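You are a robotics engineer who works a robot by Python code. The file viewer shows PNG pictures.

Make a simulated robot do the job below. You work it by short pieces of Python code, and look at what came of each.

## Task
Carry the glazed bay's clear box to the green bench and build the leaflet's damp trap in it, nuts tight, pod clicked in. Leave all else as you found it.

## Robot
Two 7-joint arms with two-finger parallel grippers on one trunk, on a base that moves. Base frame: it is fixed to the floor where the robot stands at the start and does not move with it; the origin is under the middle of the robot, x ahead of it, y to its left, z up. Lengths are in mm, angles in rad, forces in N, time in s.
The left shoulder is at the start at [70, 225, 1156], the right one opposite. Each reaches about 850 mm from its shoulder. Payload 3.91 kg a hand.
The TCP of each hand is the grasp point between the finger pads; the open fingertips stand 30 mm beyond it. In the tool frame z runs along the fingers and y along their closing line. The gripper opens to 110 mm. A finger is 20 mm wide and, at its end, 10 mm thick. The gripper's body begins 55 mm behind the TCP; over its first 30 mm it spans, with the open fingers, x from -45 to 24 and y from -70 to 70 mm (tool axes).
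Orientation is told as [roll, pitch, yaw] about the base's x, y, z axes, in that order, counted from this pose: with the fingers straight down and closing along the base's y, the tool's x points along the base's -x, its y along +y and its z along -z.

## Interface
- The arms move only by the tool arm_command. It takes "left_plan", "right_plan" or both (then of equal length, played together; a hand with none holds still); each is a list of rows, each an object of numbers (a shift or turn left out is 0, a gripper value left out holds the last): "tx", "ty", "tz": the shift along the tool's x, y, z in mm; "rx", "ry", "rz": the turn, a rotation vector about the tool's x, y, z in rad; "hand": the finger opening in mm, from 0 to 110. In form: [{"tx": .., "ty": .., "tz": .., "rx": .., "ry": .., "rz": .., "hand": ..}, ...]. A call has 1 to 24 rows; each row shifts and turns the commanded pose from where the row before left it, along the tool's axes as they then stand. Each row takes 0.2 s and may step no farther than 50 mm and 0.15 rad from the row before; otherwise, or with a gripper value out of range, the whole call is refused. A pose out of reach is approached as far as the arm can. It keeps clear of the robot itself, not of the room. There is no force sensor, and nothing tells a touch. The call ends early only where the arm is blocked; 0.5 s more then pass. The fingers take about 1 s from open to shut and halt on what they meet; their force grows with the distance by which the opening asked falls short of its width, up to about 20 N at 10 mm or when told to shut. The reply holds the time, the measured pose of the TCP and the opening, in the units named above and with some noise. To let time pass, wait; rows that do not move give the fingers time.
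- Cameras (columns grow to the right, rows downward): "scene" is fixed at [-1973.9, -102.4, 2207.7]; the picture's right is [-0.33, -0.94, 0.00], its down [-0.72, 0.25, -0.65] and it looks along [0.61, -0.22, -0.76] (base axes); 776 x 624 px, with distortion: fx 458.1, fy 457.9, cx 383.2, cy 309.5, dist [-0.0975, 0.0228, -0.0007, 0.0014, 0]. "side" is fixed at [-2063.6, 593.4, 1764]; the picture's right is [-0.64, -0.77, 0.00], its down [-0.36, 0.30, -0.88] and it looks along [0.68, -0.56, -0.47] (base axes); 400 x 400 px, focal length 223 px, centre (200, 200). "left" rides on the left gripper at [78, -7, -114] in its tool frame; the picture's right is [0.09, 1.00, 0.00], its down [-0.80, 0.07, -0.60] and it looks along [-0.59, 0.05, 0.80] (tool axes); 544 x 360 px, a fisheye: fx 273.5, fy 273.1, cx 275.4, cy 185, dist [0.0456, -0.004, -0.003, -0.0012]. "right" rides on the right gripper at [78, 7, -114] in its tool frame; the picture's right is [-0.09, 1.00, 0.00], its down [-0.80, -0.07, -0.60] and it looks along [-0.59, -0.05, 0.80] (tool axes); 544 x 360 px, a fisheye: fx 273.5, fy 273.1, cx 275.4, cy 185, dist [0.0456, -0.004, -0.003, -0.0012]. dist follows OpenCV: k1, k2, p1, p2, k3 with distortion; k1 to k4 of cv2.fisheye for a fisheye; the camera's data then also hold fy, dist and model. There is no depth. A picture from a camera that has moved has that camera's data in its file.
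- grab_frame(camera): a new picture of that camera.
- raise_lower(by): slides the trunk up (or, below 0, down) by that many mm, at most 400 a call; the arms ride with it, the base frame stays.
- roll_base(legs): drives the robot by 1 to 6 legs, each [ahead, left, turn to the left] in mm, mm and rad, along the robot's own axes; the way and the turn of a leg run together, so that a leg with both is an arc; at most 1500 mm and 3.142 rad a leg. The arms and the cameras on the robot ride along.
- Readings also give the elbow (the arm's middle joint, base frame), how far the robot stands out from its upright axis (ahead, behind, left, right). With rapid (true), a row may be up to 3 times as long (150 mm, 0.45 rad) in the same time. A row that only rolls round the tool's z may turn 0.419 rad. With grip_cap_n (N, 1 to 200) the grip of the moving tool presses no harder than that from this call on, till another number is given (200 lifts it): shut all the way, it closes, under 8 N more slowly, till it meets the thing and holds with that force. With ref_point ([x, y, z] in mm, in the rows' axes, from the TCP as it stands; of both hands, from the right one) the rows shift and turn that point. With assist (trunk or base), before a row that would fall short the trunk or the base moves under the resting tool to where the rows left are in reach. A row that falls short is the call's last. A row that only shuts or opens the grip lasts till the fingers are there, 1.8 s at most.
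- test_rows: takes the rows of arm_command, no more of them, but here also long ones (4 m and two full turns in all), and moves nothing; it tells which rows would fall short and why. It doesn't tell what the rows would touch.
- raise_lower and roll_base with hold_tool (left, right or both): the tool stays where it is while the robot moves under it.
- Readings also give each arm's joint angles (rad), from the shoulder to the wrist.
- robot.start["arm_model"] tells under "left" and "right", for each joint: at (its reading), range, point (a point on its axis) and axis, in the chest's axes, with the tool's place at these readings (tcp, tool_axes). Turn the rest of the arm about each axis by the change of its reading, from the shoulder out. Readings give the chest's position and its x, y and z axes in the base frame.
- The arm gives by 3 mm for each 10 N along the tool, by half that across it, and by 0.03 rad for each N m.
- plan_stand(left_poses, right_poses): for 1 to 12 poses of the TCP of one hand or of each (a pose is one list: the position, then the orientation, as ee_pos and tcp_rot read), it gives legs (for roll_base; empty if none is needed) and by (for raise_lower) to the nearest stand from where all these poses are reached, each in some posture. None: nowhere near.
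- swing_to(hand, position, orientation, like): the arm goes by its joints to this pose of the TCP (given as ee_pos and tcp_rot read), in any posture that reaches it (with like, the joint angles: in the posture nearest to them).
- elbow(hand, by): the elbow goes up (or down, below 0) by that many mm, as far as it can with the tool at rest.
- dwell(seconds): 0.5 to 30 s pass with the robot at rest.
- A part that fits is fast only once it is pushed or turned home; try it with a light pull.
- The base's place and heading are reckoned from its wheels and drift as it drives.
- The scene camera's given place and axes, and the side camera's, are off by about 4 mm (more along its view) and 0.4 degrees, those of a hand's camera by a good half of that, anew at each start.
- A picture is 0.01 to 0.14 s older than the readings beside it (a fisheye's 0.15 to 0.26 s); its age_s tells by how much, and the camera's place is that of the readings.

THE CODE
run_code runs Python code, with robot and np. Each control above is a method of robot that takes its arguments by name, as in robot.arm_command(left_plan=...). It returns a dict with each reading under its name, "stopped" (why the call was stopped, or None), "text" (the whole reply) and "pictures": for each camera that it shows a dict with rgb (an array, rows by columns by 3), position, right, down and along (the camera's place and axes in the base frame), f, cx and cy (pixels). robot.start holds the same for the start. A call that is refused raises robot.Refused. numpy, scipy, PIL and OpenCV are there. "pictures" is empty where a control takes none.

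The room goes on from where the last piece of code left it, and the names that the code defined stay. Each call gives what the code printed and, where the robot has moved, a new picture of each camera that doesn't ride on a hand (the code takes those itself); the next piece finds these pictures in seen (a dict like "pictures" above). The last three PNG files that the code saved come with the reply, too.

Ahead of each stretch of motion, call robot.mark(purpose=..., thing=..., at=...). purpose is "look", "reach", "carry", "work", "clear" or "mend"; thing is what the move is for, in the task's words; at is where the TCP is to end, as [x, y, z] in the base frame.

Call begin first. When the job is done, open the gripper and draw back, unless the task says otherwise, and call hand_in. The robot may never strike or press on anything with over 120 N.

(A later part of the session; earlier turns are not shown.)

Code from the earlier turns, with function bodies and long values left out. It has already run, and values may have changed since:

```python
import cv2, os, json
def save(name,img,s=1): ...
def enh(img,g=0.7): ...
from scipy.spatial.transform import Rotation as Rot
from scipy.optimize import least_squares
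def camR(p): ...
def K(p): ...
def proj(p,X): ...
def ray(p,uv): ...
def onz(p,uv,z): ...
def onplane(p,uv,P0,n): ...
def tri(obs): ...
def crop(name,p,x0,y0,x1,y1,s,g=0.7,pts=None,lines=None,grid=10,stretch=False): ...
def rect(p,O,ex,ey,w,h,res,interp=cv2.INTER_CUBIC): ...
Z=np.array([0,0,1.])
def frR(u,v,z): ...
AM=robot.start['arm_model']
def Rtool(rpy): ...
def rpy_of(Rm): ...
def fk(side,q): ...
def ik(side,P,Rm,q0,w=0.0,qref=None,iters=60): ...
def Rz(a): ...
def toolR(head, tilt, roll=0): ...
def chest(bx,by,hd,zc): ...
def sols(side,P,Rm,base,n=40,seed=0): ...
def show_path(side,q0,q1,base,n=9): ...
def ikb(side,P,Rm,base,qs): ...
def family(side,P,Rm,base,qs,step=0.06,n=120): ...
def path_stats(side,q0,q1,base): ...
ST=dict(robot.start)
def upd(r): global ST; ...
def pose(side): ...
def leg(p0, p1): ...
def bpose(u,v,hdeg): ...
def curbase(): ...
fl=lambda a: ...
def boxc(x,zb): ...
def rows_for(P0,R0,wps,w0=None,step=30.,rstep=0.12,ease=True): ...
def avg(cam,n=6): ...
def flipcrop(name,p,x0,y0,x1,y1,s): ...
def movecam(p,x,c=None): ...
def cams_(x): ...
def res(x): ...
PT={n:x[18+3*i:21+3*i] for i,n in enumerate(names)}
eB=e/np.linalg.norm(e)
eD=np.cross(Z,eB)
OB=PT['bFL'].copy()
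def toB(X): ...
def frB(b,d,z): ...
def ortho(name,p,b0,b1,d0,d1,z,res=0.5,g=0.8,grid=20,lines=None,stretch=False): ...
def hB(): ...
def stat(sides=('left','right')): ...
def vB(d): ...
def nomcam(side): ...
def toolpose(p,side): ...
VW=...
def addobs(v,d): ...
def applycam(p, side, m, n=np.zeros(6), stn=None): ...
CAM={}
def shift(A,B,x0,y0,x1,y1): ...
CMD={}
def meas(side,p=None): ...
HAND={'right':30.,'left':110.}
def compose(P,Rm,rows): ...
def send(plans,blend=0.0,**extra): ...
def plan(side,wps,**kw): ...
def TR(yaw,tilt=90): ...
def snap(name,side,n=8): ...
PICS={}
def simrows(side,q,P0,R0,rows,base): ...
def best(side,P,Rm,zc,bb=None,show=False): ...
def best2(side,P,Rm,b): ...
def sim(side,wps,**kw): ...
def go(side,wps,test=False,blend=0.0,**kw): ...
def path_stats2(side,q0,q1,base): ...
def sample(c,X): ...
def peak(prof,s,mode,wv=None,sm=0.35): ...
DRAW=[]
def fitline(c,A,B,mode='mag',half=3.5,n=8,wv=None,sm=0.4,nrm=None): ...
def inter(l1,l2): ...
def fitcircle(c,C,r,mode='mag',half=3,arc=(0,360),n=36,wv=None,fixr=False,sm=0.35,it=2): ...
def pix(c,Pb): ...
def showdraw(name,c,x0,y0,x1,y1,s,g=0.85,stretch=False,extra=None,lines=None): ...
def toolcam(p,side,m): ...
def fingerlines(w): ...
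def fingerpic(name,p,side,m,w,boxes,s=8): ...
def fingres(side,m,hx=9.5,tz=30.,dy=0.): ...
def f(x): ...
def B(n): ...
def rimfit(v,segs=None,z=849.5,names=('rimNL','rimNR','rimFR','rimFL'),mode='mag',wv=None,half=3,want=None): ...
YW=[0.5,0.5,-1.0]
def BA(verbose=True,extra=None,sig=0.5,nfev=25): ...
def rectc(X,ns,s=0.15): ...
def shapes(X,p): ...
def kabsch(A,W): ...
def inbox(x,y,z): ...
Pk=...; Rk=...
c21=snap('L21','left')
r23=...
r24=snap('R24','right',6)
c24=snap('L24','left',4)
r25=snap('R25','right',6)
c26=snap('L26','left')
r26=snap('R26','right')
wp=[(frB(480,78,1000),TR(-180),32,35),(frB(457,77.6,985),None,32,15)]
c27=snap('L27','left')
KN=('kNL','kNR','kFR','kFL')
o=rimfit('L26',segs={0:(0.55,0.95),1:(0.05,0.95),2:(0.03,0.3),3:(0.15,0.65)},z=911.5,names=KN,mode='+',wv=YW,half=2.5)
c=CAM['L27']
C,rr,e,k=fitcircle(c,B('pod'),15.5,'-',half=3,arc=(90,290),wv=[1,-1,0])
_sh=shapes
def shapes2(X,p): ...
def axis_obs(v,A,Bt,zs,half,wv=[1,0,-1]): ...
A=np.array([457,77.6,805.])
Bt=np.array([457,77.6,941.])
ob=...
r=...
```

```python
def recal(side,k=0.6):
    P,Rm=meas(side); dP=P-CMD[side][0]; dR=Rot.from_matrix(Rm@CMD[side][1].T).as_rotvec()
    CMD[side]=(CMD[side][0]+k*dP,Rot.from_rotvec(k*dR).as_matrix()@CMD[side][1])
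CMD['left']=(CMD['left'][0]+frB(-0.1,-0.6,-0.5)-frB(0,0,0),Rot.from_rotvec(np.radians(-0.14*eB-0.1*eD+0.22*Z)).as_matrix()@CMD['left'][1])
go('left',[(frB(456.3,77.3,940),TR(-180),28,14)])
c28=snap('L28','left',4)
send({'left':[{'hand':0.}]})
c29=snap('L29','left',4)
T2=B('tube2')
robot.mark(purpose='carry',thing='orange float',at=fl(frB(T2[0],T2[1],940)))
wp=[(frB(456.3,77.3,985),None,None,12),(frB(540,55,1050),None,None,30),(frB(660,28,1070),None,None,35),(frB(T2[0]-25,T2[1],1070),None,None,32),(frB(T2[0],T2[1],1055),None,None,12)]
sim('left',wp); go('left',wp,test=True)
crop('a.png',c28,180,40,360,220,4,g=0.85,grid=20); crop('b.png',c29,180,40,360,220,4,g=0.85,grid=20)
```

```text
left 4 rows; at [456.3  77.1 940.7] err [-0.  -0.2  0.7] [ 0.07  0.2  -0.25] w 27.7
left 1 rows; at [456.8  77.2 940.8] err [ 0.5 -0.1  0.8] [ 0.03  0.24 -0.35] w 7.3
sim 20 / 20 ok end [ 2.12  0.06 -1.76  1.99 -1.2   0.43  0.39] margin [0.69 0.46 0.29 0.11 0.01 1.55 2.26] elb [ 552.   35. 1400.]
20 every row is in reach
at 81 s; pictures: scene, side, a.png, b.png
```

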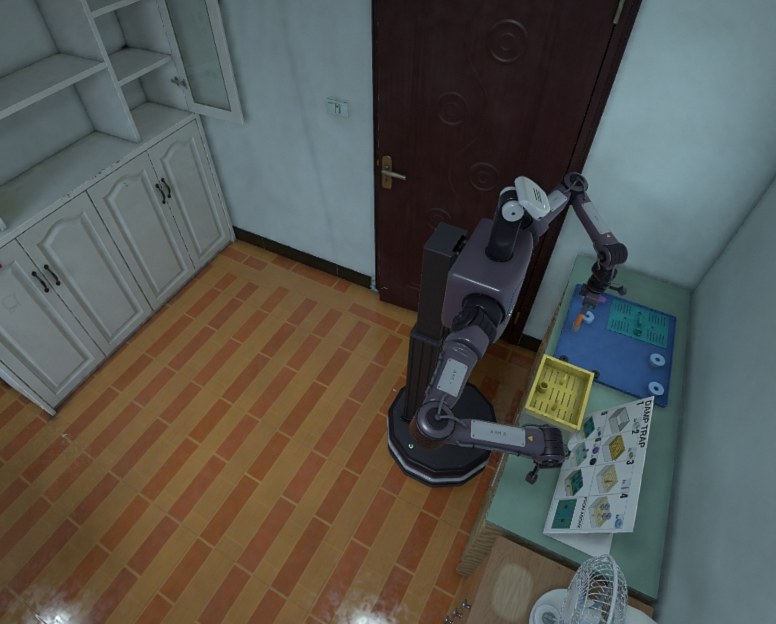

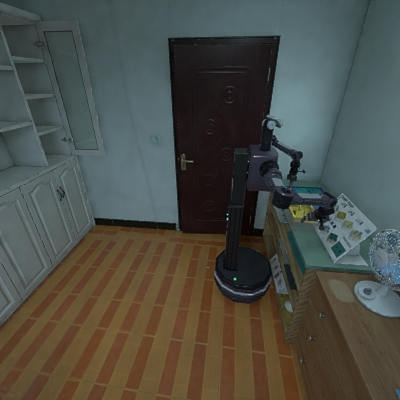

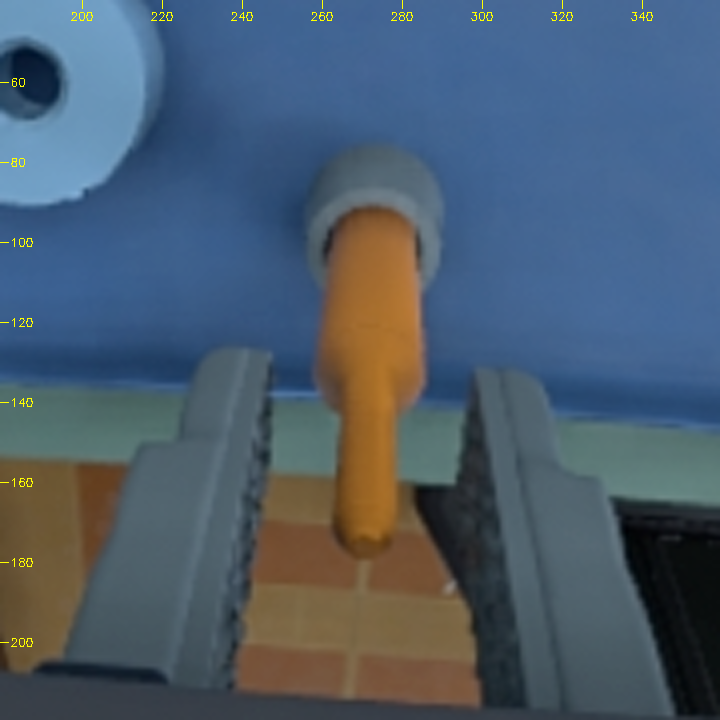

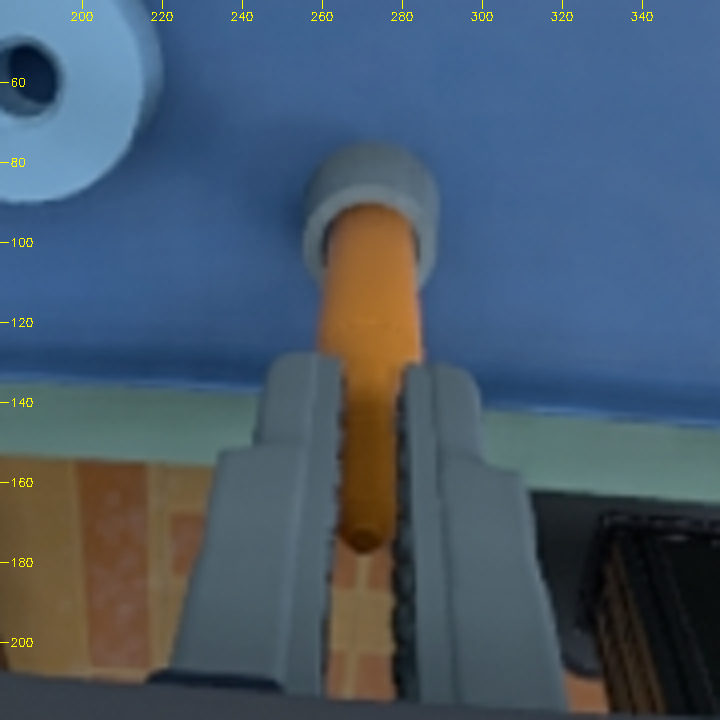

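```python
wp=[(frB(456.3,77.3,992),None,None,13)]+wp[1:]
go('left',wp); stat(['left'])
c30=snap('L30','left'); r30=snap('R30','right')
P,Rm=c30['P'],c30['R']; bot=P+Rm@np.array([0,0,138.]); print('float bottom by model',toB(bot),'tube',T2)
C,rr,e,k=fitcircle(c30,T2,13.5,'ridge',half=2.5,arc=[(-10,200)]); print('tube',C,rr,e)
showdraw('a.png',c30,200,40,350,190,7,extra=[toB(bot),T2])
crop('b.png',r30,230,130,380,230,8,stretch=True,pts=[bot,PT['tube2']])
```

```text
left 20 rows; at [ 833.6   23.8 1055.7] err [ 0.2 -1.9  0.7] [ 0.07  0.22 -0.34] w 7.3
t 85.9 base [ 775.46 -295.79] -0.2 chest z 1244.7
left tcp [ 832.9   24.8 1055.3] rpy [ -0.2   0.1 179.7] w 7.3 elb [ 554.   26. 1414.] q [ 2.19  0.06 -1.81  2.01 -1.12  0.47  0.41]
float bottom by model [833.06  23.97 917.69] tube [833.37  25.67 901.57]
tube [833.55  26.61 901.57] 13.242305635404925 0.11306403649304819
at 86 s; pictures: scene, side, a.png, b.png
```

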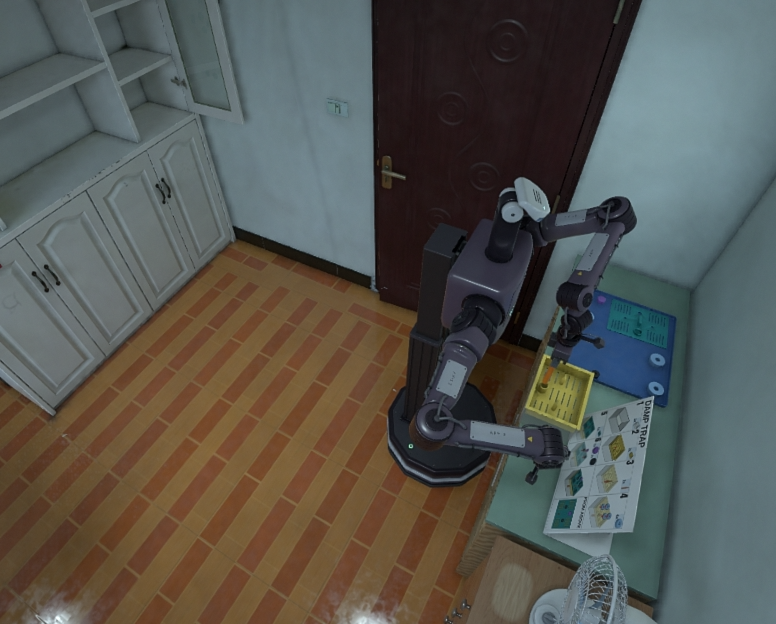

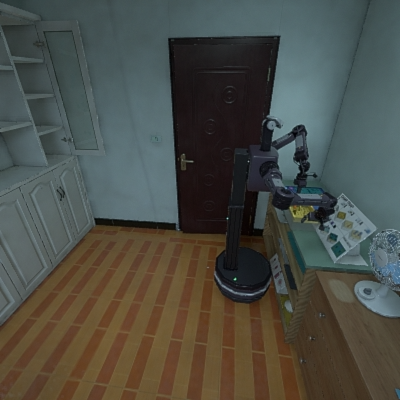

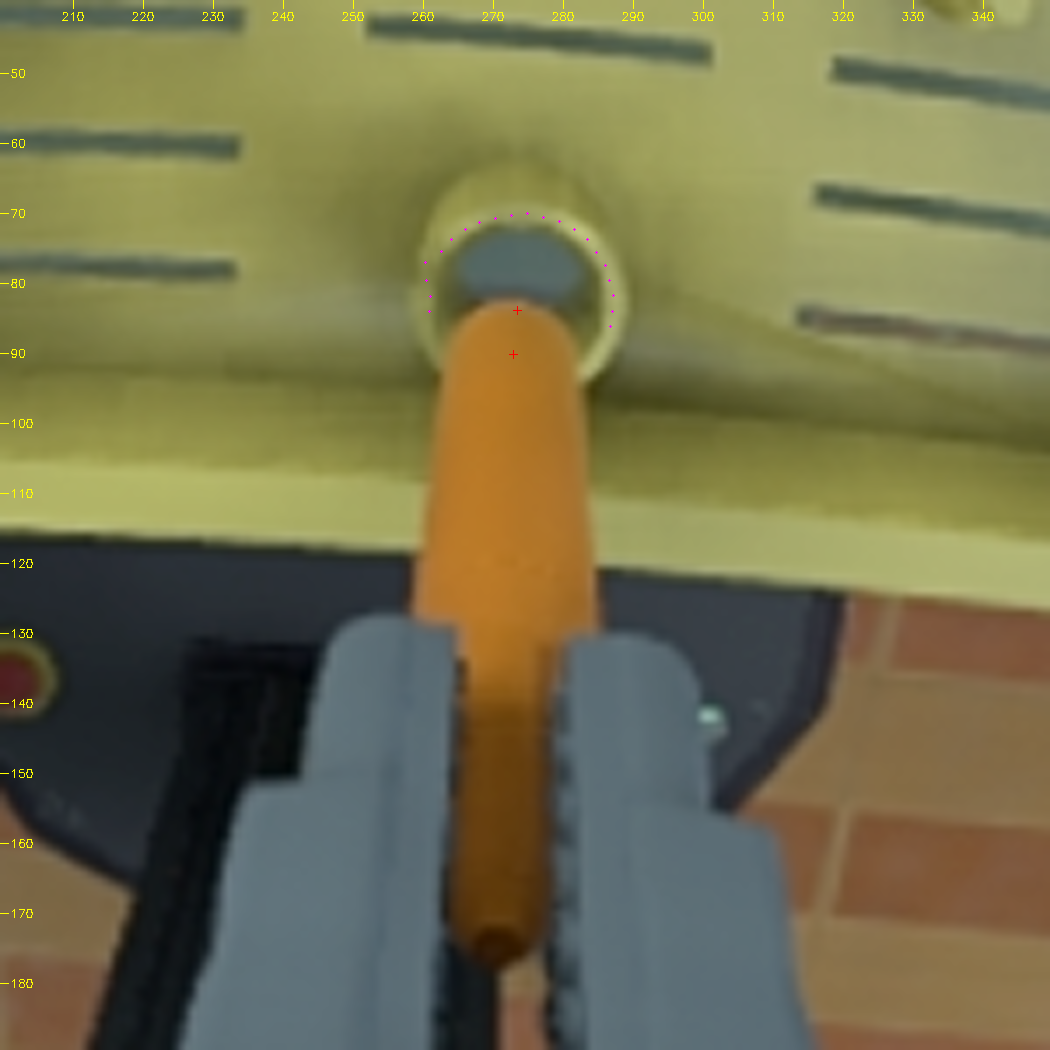

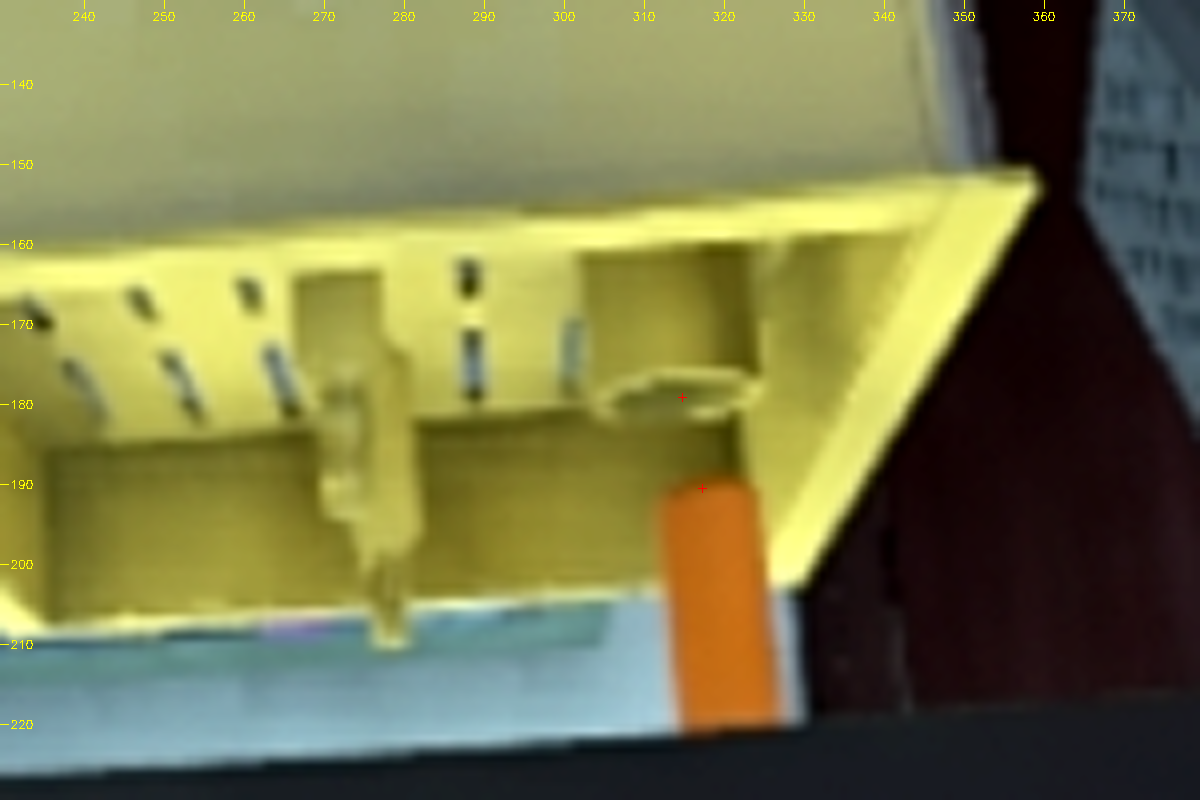

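```python
cm=toB(CMD['left'][0]); tx,ty=cm[0]+0.4,cm[1]+2.6
go('left',[(frB(tx,ty,1044),None,None,6),(frB(tx,ty,1028),None,None,6),(frB(tx,ty,950),None,None,18),(frB(tx,ty,941),None,None,4)])
c31=snap('L31','left'); r31=snap('R31','right')
C,rr,e,k=fitcircle(c31,T2,13.5,'ridge',half=2.5,arc=[(25,155)],fixr=True); print('tube',C,rr,e, 'tcp',toB(c31['P']))
showdraw('a.png',c31,200,80,350,200,7)
crop('b.png',r31,230,80,380,230,7,stretch=True)
print(shift(c30,c31,262,160,280,182))
```

```text
left 13 rows; at [834.5  26.2 942.3] err [ 0.8 -2.1  1.3] [-0.    0.25 -0.3 ] w 7.3
tube [834.89  25.63 901.57] 13.5 0.11826667018316428 tcp [834.55  26.22 942.28]
Traceback (most recent call last):
  File "code57", line 8, in <module>
    print(shift(c30,c31,262,160,280,182))
          ~~~~~^^^^^^^^^^^^^^^^^^^^^^^^^
  File "code32", line 10, in shift
    W=np.eye(2,3,dtype=np.float32); cc,W=cv2.findTransformECC(a,b,W,cv2.MOTION_TRANSLATION); return round(cc,3),W[:,2]
                                         ~~~~~~~~~~~~~~~~~~~~^^^^^^^^^^^^^^^^^^^^^^^^^^^^^^
cv2.error: OpenCV(4.12.0) /io/opencv/modules/video/src/ecc.cpp:589: error: (-7:Iterations do not converge) The algorithm stopped before its convergence. The correlation is going to be minimized. Images may be uncorrelated or non-overlapped in function 'findTransformECC'
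at 89 s; pictures: scene, side, a.png, b.png
```

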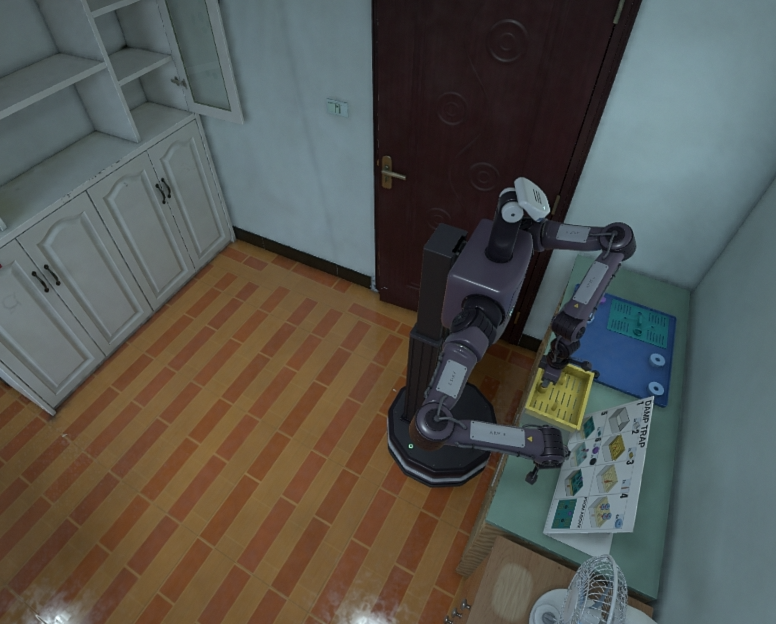

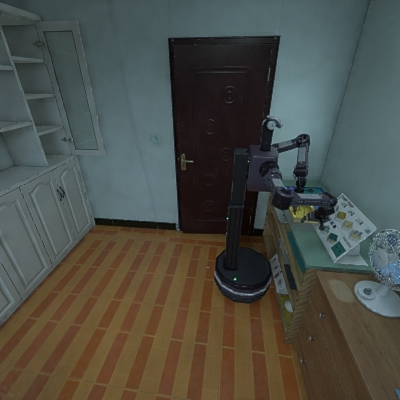

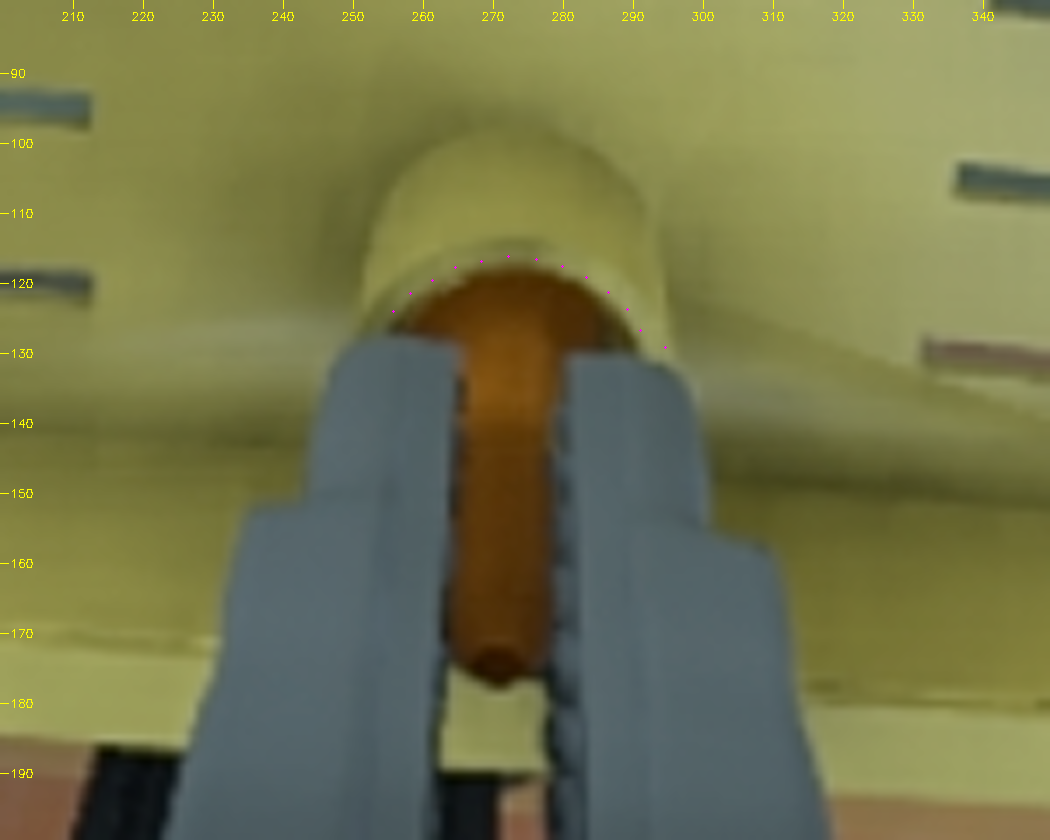

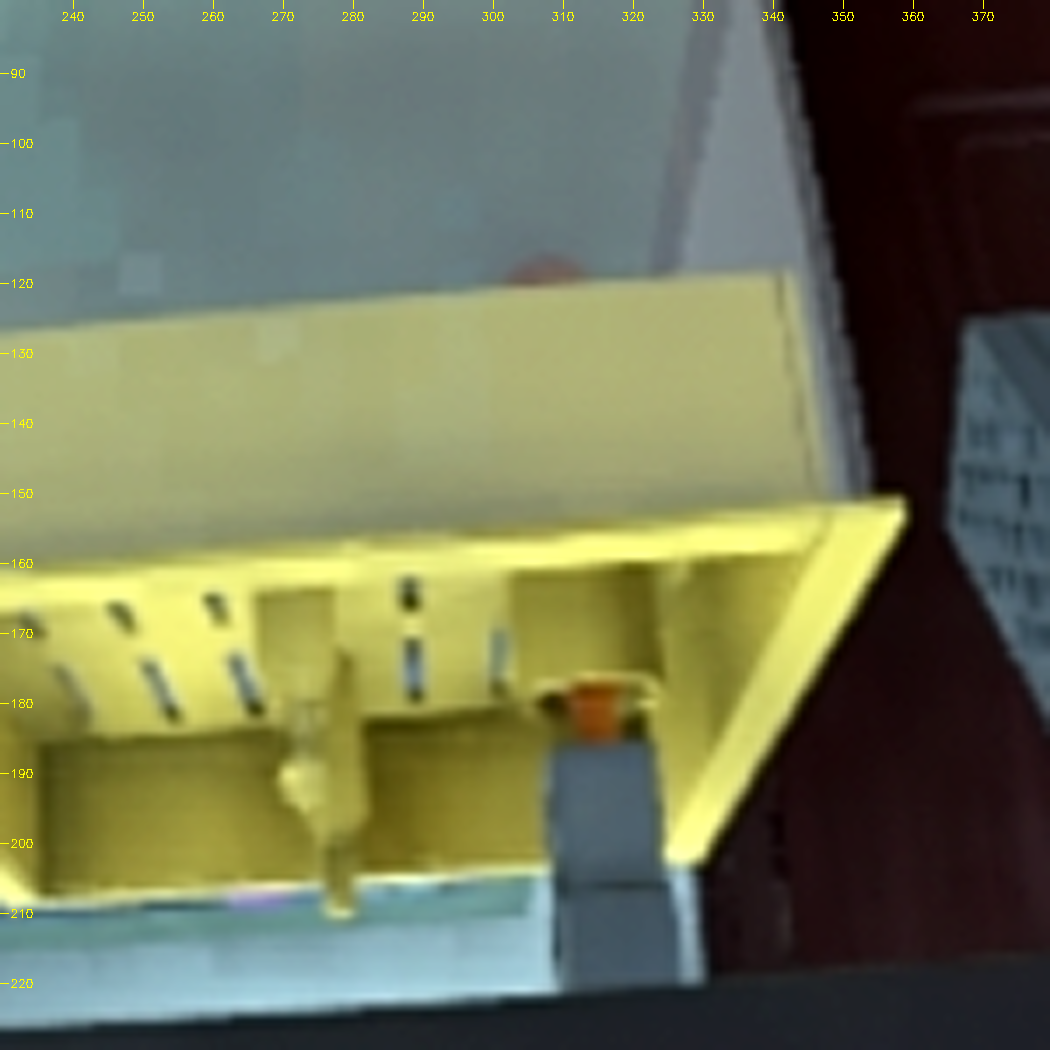

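```python
def shift(A,B_,x0,y0,x1,y1):
    a=cv2.cvtColor(A['rgb'][y0:y1,x0:x1],cv2.COLOR_RGB2GRAY).astype(np.float32); b=cv2.cvtColor(B_['rgb'][y0:y1,x0:x1],cv2.COLOR_RGB2GRAY).astype(np.float32)
    try:
        cc,W=cv2.findTransformECC(a,b,np.eye(2,3,dtype=np.float32),cv2.MOTION_TRANSLATION); return round(cc,3),W[:,2].round(2)
    except cv2.error: return None
def nudge(side,db,dd,dz,rb=0,rd=0,rz=0):
    CMD[side]=(CMD[side][0]+db*eB+dd*eD+dz*Z,Rot.from_rotvec(np.radians(rb*eB+rd*eD+rz*Z)).as_matrix()@CMD[side][1])
nudge('left',0.4,-1.5,0.8,0.03,0.15,-0.22)
cm=toB(CMD['left'][0])
go('left',[(frB(cm[0]-0.3,cm[1]-0.4,939.3),None,None,3)])
r32=snap('R32','right',6); c32=snap('L32','left',4); print(shift(r31,r32,298,110,320,121),shift(c31,c32,200,85,250,130))
robot.mark(purpose='clear',thing='orange float',at=fl(frB(T2[0],T2[1],990)))
send({'left':[{'hand':26.}]})
r33=snap('R33','right',6); c33=snap('L33','left',6); print(shift(r32,r33,298,110,320,121))
crop('a.png',c33,200,80,350,200,7)
crop('b.png',r33,230,80,380,230,7,stretch=True)
```

```text
left 1 rows; at [833.8  25.8 942.2] err [-0.1 -0.6  2.9] [ 0.06  0.07 -0.09] w 7.3
None (0.807, array([-1.25,  1.37], dtype=float32))
left 1 rows; at [832.9  25.8 938.9] err [-1.  -0.5 -0.4] [-0.03  0.01 -0.13] w 26.3
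None
at 90 s; pictures: scene, side, a.png, b.png
```

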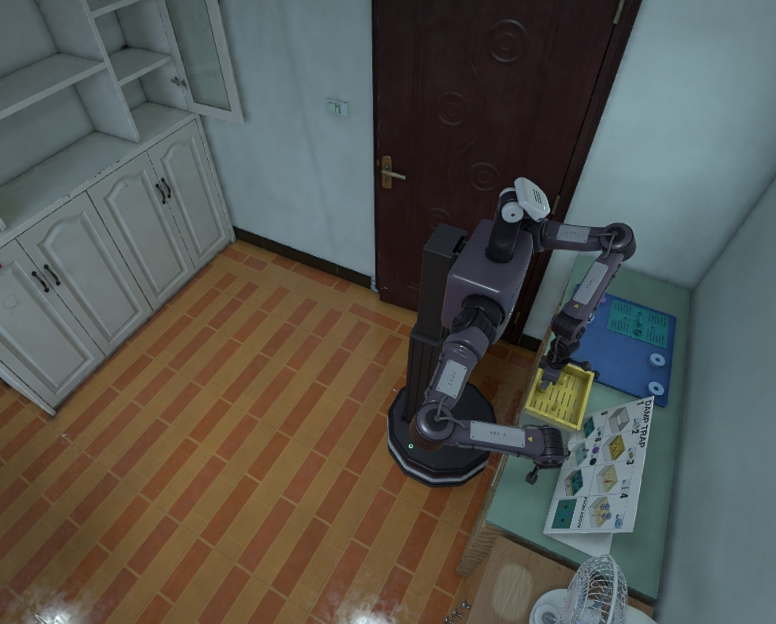

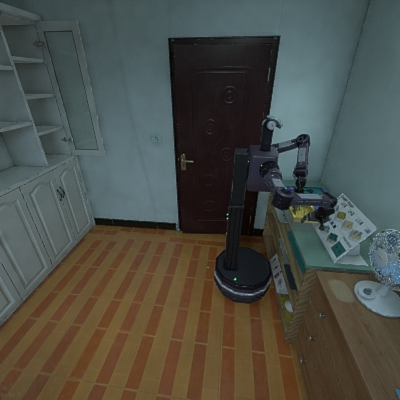

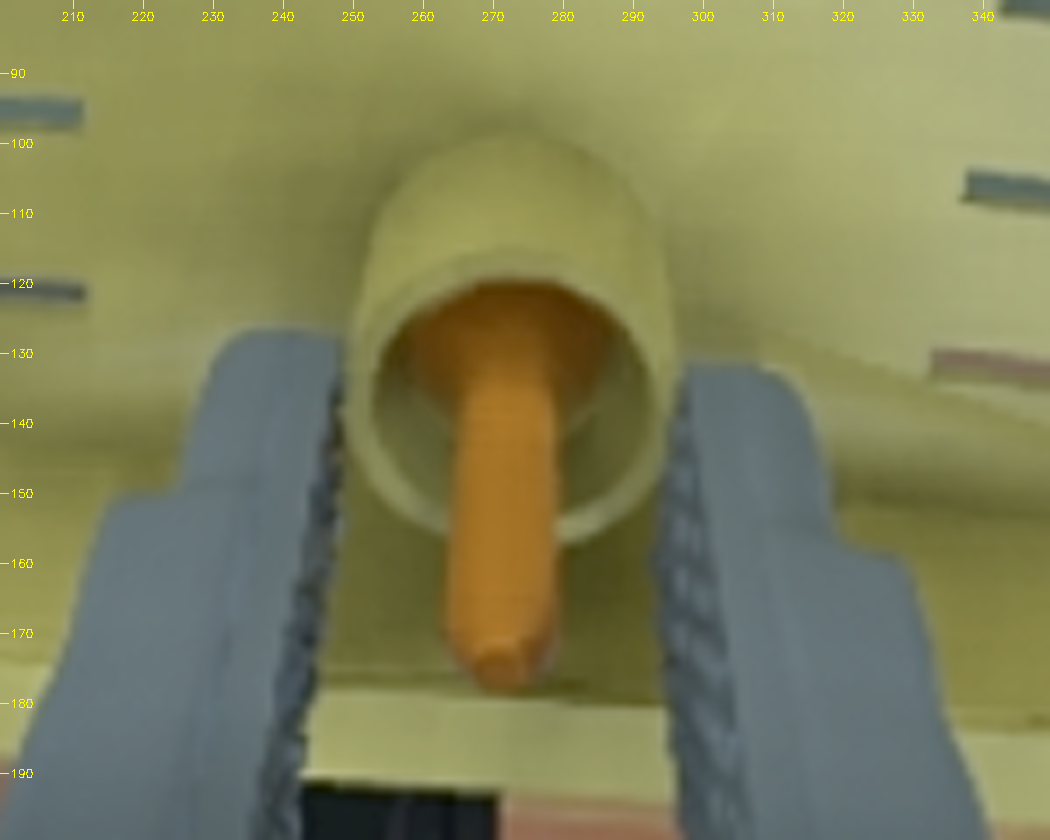

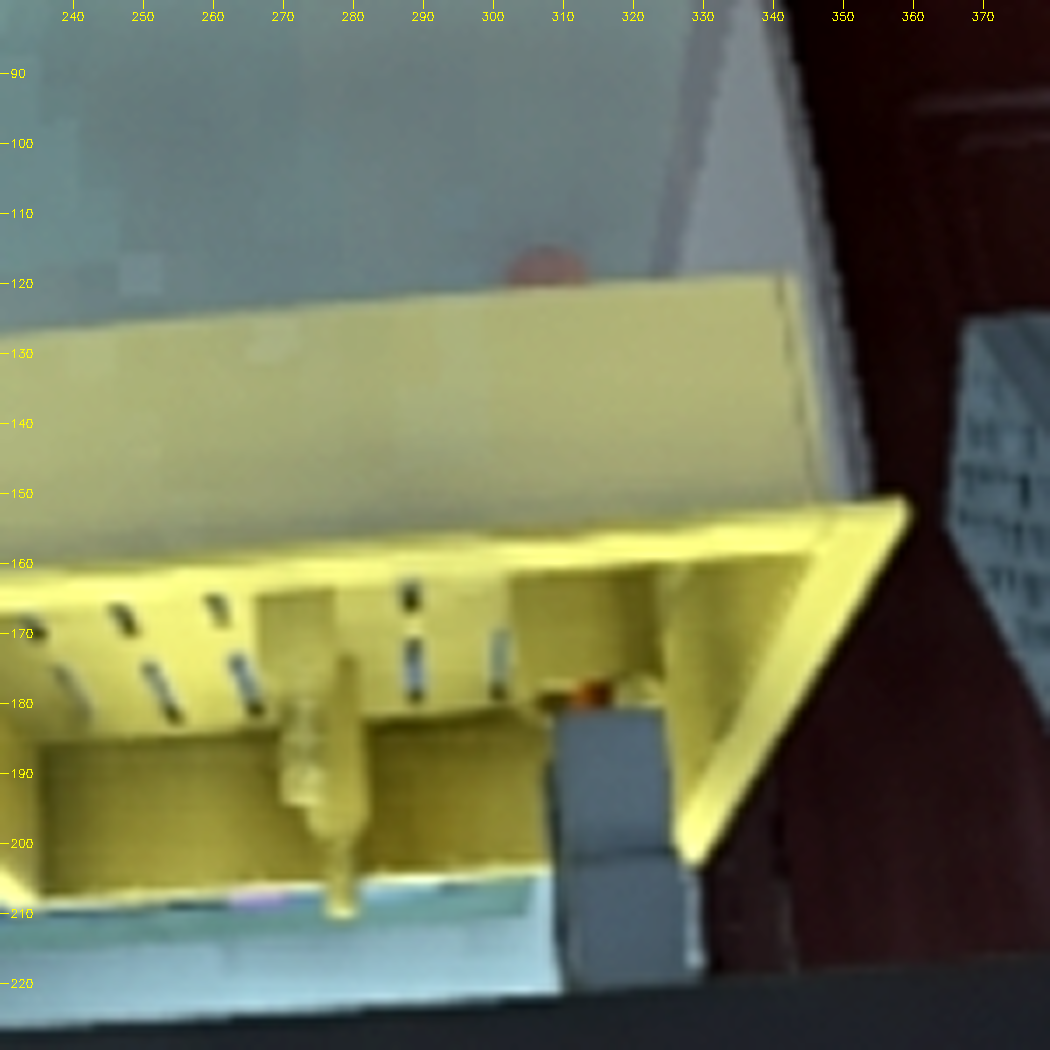

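```python
def simseq(side,legs_,q=None,P=None,Rm=None):
    q=np.array(ST[side+'_joint angles']) if q is None else q; P,Rm=CMD[side] if P is None else (P,Rm); lo,hi=np.array(AM[side]['range']).T; c,Rc=chest(*curbase())
    for name,wps in legs_:
        rows=rows_for(P,Rm,wps,step=35); out=simrows(side,q,P,Rm,rows,curbase()); Q=np.array([o[0] for o in out]); q=Q[-1]; P,Rm=compose(P,Rm,rows)
        print(name,'ok' if out[-1][1] else 'FAIL %d/%d'%(len(out),len(rows)),q,'m',np.minimum(Q-lo,hi-Q).min(0),'elb',toB(Rc@fk(side,q)[2][3]+c).round())
        if not out[-1][1]: break
    return q,P,Rm
def W_(b,d,z,yaw=None,tilt=90,h=None,st=None):
    w=(frB(b,d,z),None if yaw is None else TR(yaw,tilt),h); return w if st is None else w+(st,)
seq=[('tab2',[W_(833,26,985),W_(690,60,975,-150),W_(400,105,900,-90),W_(379,107,836)]),
('toL',[W_(379,107,870),W_(670,80,975),W_(778,80,975),W_(778,80,904)]),
('tab1',[W_(778,80,975),W_(670,80,970),W_(275,79,890),W_(257,79,836)]),
('toL2',[W_(257,79,870),W_(670,80,975),W_(778,80,975),W_(778,80,923)]),
('tab4',[W_(778,80,975),W_(700,200,970,-50,80),W_(607,385,890,0,72),W_(607,397,836)]),
('toR',[W_(607,390,880),W_(700,170,985,-55,72),W_(879,80,985,-90,72),W_(879,80,904)]),
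('tab3',[W_(879,80,985),W_(700,170,985,-55,72),W_(471,378,890,0,72),W_(471,388,836)]),
('toR2',[W_(471,380,880),W_(700,160,985,-55,72),W_(879,80,985,-90,72),W_(879,80,923)]),
('lid',[W_(879,80,985),W_(650,160,985,-160,85),W_(320,305,900,-270,90),W_(302,309,842)]),
('lidon',[W_(302,309,880),W_(600,150,985,-200),W_(833,80,990,-180),W_(833,80,950)]),
('pod',[W_(833,80,990),W_(650,110,985),W_(280,144,890),W_(261,144,840)]),
('podon',[W_(261,144,880),W_(650,135,985),W_(833,135,985),W_(833,135,950)])]
simseq('left',seq);
```

```text
tab2 ok [ 1.96  1.24 -2.55  1.83 -0.94 -0.03  0.52] m [0.79 0.37 0.01 0.25 0.32 1.7  2.33] elb [ 269. -116. 1272.]
toL ok [ 1.81  0.16 -2.07  1.93 -1.06  0.07  1.73] m [0.89 0.56 0.02 0.28 0.31 1.79 1.23] elb [ 520.   69. 1309.]
tab1 ok [ 2.03  1.49 -2.56  1.6  -1.04  0.02  0.1 ] m [0.72 0.58 0.01 0.25 0.15 1.79 1.23] elb [ 251. -184. 1246.]
toL2 ok [ 1.84  0.18 -2.03  1.95 -1.1   0.1   1.74] m [0.81 0.58 0.07 0.25 0.2  1.8  1.24] elb [ 514.   67. 1317.]
tab4 ok [ 1.49  0.32 -2.07  0.93 -0.85  0.03  2.3 ] m [1.03 0.6  0.49 0.51 0.3  1.8  0.66] elb [ 472.   66. 1214.]
toR ok [ 1.72  0.17 -2.02  1.92 -0.81 -0.05  1.71] m [1.04 0.57 0.51 0.4  0.49 1.91 0.67] elb [ 517.   73. 1283.]
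tab3 ok [ 1.54  0.66 -2.13  1.07 -0.75  0.08  2.11] m [1.03 0.59 0.43 0.38 0.48 1.91 0.88] elb [ 378.   24. 1227.]
toR2 ok [ 1.76  0.22 -2.    2.04 -0.84 -0.06  1.77] m [1.01 0.63 0.44 0.29 0.47 1.94 0.88] elb [ 501.   69. 1295.]
lid ok [ 1.6   0.67 -2.55  0.75 -0.81  0.66 -2.79] m [0.72 0.65 0.01 0.4  0.46 1.34 0.2 ] elb [ 372.   20. 1238.]
lidon ok [ 1.78  0.12 -1.86  1.89 -1.26  0.11  0.19] m [0.98 0.52 0.01 0.43 0.15 1.35 0.17] elb [ 533.   71. 1304.]
pod ok [ 1.75  1.29 -2.3   1.36 -1.02  0.16 -1.47] m [1.02 0.53 0.26 0.35 0.14 1.81 1.53] elb [ 265. -125. 1250.]
podon ok [ 1.78  0.12 -1.88  1.7  -1.26  0.16  0.01] m [1.03 0.52 0.27 0.44 0.15 1.79 1.5 ] elb [ 534.   72. 1301.]
at 90 s; pictures: none, as the robot has not moved
```

```python
def smooth_rows(side,wps,vmax=45.,v0=12.,v1=6.,acc=12.,rad=40.,wmax=0.14,start=None,w0=None):
    P0,R0=CMD[side] if start is None else start; Ps=[np.array(P0)]; Rs=[R0]; Hs=[HAND[side] if w0 is None else w0]
    for w in wps: Ps.append(np.array(w[0],float)); Rs.append(Rs[-1] if w[1] is None else w[1]); Hs.append(Hs[-1] if w[2] is None else w[2])
    Ps=np.array(Ps); n=len(Ps)-1; L=np.maximum(np.linalg.norm(np.diff(Ps,axis=0),axis=1),1e-6)
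    def lin(u):
        i=min(int(u),n-1); f=u-i
        return Ps[i]+(Ps[i+1]-Ps[i])*f, Rs[i]@Rot.from_rotvec(Rot.from_matrix(Rs[i].T@Rs[i+1]).as_rotvec()*f).as_matrix(), Hs[i]+(Hs[i+1]-Hs[i])*f
    def at(u):
        P,Rm,h=lin(u); k=int(round(u))
        if 0<k<n:
            r=min(rad,0.5*L[k-1],0.5*L[k]); a=r/L[k-1]; b=r/L[k]
            if k-a<u<k+b:
                t=0.5*(u-(k-a))/a if u<k else 0.5+0.5*(u-k)/b
                P=(1-t)**2*lin(k-a)[0]+2*t*(1-t)*Ps[k]+t*t*lin(k+b)[0]
        return P,Rm,h
    us=np.linspace(0,n,60*n+1); S=[at(u) for u in us]; dp=np.array([np.linalg.norm(S[i+1][0]-S[i][0]) for i in range(len(us)-1)])
    dr=np.array([Rot.from_matrix(S[i][1].T@S[i+1][1]).magnitude() for i in range(len(us)-1)]); s=np.r_[0,np.cumsum(dp)]; sm=(s[1:]+s[:-1])/2
    v=np.minimum(vmax,np.minimum(np.sqrt(v0**2+2*acc*sm),np.sqrt(v1**2+2*acc*0.6*(s[-1]-sm)))); dt=np.maximum(dp/v,dr/wmax)+1e-9; T=np.r_[0,np.cumsum(dt)]
    N=int(np.ceil(T[-1])); rows=[]; P,Rm=P0,R0
    for t in np.linspace(0,T[-1],N+1)[1:]:
        Pn,Rn,h=at(float(np.interp(t,T,us))); d=Rm.T@(Pn-P); a=Rot.from_matrix(Rm.T@Rn).as_rotvec()
        row=dict(tx=float(d[0]),ty=float(d[1]),tz=float(d[2]),rx=float(a[0]),ry=float(a[1]),rz=float(a[2]))
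        if max(Hs)!=min(Hs): row['hand']=float(np.clip(h,0,110))
        rows.append(row); P,Rm=Pn,Rn
    return rows
def flow(side,wps,pad=0,test=False,**kw):
    extra={k:kw.pop(k) for k in list(kw) if k in('grip_cap_n','assist','rapid')}
    rows=smooth_rows(side,wps,**kw)+[{'tx':0.}]*pad
    for i in range(0,len(rows),24):
        t=robot.test_rows(**{side+'_plan':rows[i:i+24]})['text']
        if test or not t.startswith('every row'):
            print(len(rows),t)
            if test: return
            raise RuntimeError('not in reach')
        r=send({side:rows[i:i+24]},**extra)
        if r['stopped'] or np.linalg.norm(meas(side)[0]-CMD[side][0])>9: print(r['text'][-600:]); raise RuntimeError('fell short')
    return r
def grip(side,w,**kw): return send({side:[{'hand':float(w)}]},**kw)
t2=B('tab2')
robot.mark(purpose='reach',thing='blue tablet',at=fl(frB(t2[0],t2[1],836)))
flow('left',[W_(833,26,992,h=26),W_(690,60,985,-150,h=50),W_(t2[0]+6,t2[1],895,-90,h=72),W_(t2[0],t2[1],836)],rad=35); stat(['left'])
c=snap('L34','left')
C,rr,e,k=fitcircle(c,t2,8,'+',half=2.5,arc=(90,270)); C2,r2,e2,k=fitcircle(c,t2,27.4,'-',half=2.5,arc=[(-50,50)]); print(C,rr,e,C2,r2,e2,toB(c['P']))
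showdraw('a.png',c,100,0,450,240,3.6)
```

```text
left 17 rows; at [379.  107.3 833.9] err [-0.3  0.  -2.1] [-0.07 -0.11  0.18] w 72.4
t 94.8 base [ 775.46 -295.79] -0.2 chest z 1244.6
left tcp [378.5 107.4 833.1] rpy [ -0.1   0.  -89.8] w 72.4 elb [ 270. -117. 1241.] q [ 1.66  1.27 -2.17  1.77 -1.05 -0.07  0.47]
[378.81 107.17 822.14] 8.03683009758932 0.08409580172890241 [380.09 107.31 822.14] 27.228578488557435 0.03548920936943034 [378.98 107.31 833.94]
at 95 s; pictures: scene, side, a.png
```

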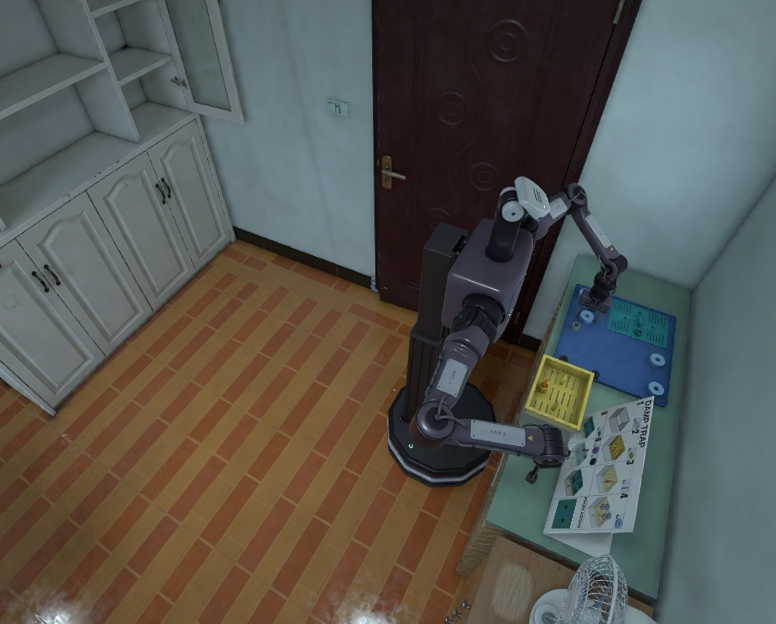

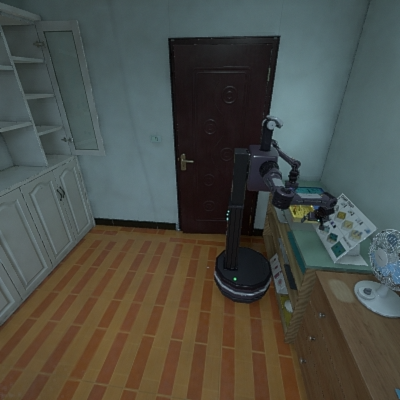

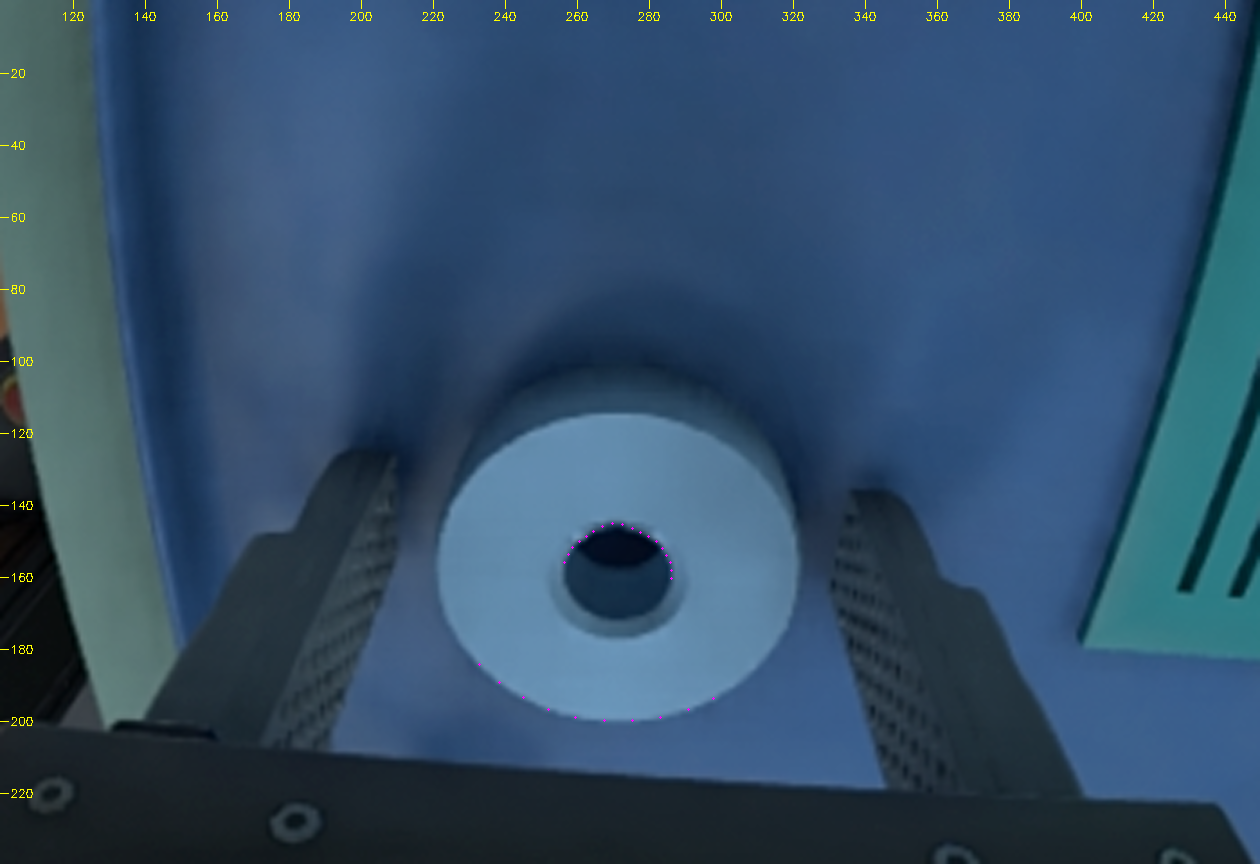

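```python
def circ3(c,Cb,r,mode='-',arc=(0,360),half=2.5,wv=None,fixz=False):
    """circle of known radius in a level plane: centre incl. height from its apparent size"""
    C,rr,e,k=fitcircle(c,Cb,r,mode,half=half,arc=arc,wv=wv); cp=toB(c['position'])
    return (C if fixz else cp+(C-cp)*r/rr),rr,e
nudge('left',0,0,-1.5,-0.03,-0.08,0.12)
C,rr,e=circ3(CAM['L34'],[379.5,107.3,822.1],27.45); print(C,rr,e); DRAW.clear()
grip('left',0); 
c=snap('L35','left',6); C,rr,e=circ3(c,[379.5,107.3,822.1],27.45,arc=[(-60,60),(120,240)]); print(C,rr,e); showdraw('a.png',c,190,90,350,220,6)
TH=c['R'].T@(frB(*C)-c['P']); print('tablet top centre in tool',TH)
```

```text
[380.94 107.38 820.88] 27.18634548459437 0.036003873634532724
left 1 rows; at [378.7 107.7 835.1] err [-0.6  0.4  0.6] [0.26 0.13 0.05] w 53.8
[379.39 107.84 821.46] 27.31266209419255 0.03689218466231914
tablet top centre in tool [-0.72  0.1  13.62]
at 96 s; pictures: scene, side, a.png
```

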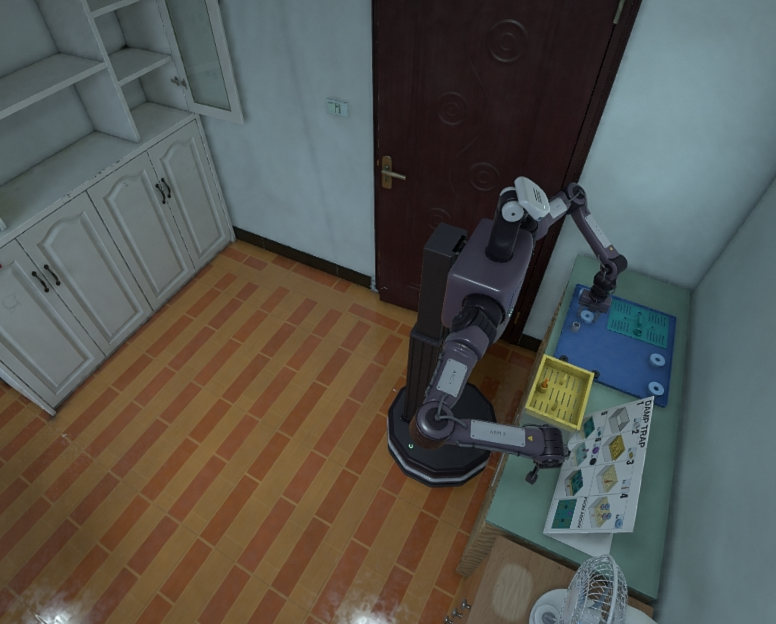

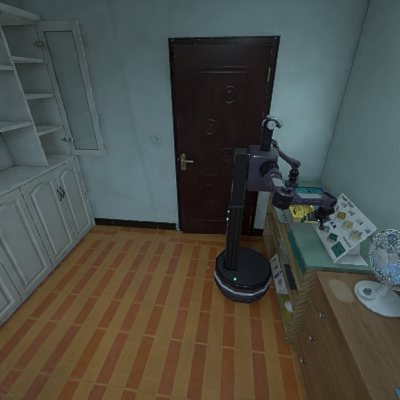

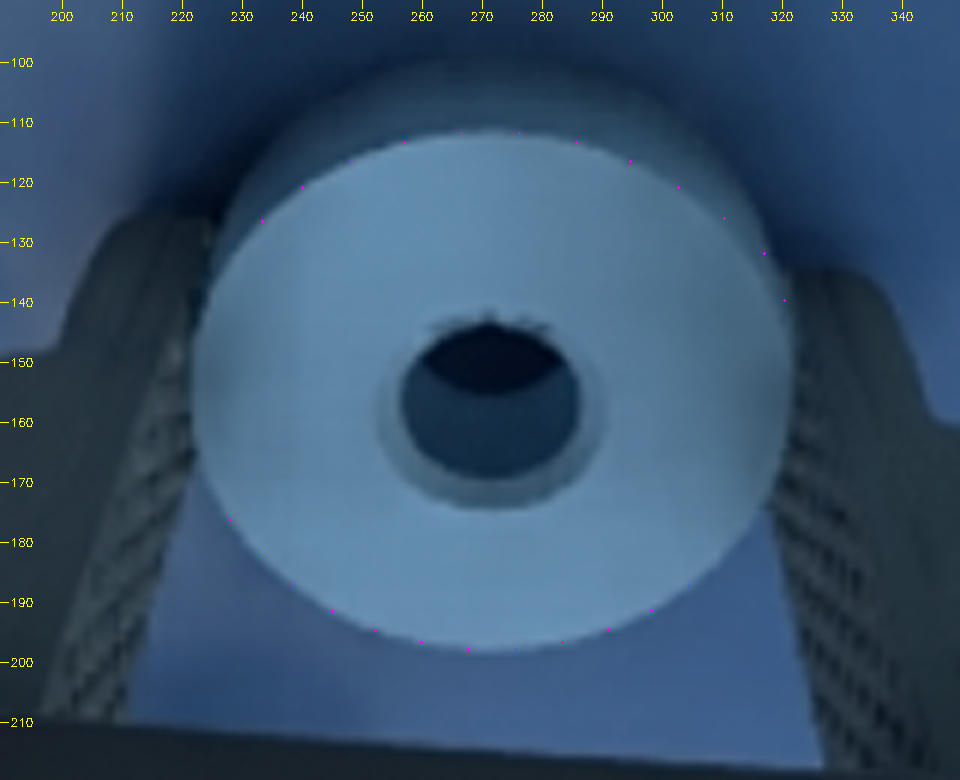

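```python
pL,pR=B('pL'),B('pR'); TH=np.array([-0.35,0.1,13.0])
def tcp_for(Pb,Rm,inh): return frB(*Pb)-Rm@inh
Rt=TR(-90); Ph=tcp_for((pL[0],pL[1],959),Rt,TH)
robot.mark(purpose='carry',thing='blue tablet',at=fl(tcp_for((pL[0],pL[1],890),Rt,TH)))
flow('left',[W_(379,107.5,885),W_(660,82,985),(Ph+12*Z,Rt,None),(Ph,Rt,None)],rad=40,pad=1)
c=snap('L36','left'); rr_=snap('R36','right')
C,rr,e=circ3(c,toB(c['P']+c['R']@TH),27.3,arc=[(-60,60),(120,240)],mode='mag',fixz=True); print('tablet',C,rr,e,'in tool',c['R'].T@(frB(*C)-c['P']))
showdraw('a.png',c,100,0,450,240,3.6,extra=[pL,pR,B('tube2')],lines=[[B(n) for n in KN+KN[:1]]])
crop('b.png',rr_,220,140,340,230,10,stretch=True,pts=[frB(C[0],C[1],C[2]-19),PT['pL']])
```

```text
left 15 rows; at [777.1  79.3 973.9] err [-0.8 -1.   1.9] [0.19 0.05 0.19] w 53.8
tablet [777.47  79.39 960.94] 27.335136749126292 0.08456371972529553 in tool [-0.37  0.09 13.  ]
at 100 s; pictures: scene, side, a.png, b.png
```

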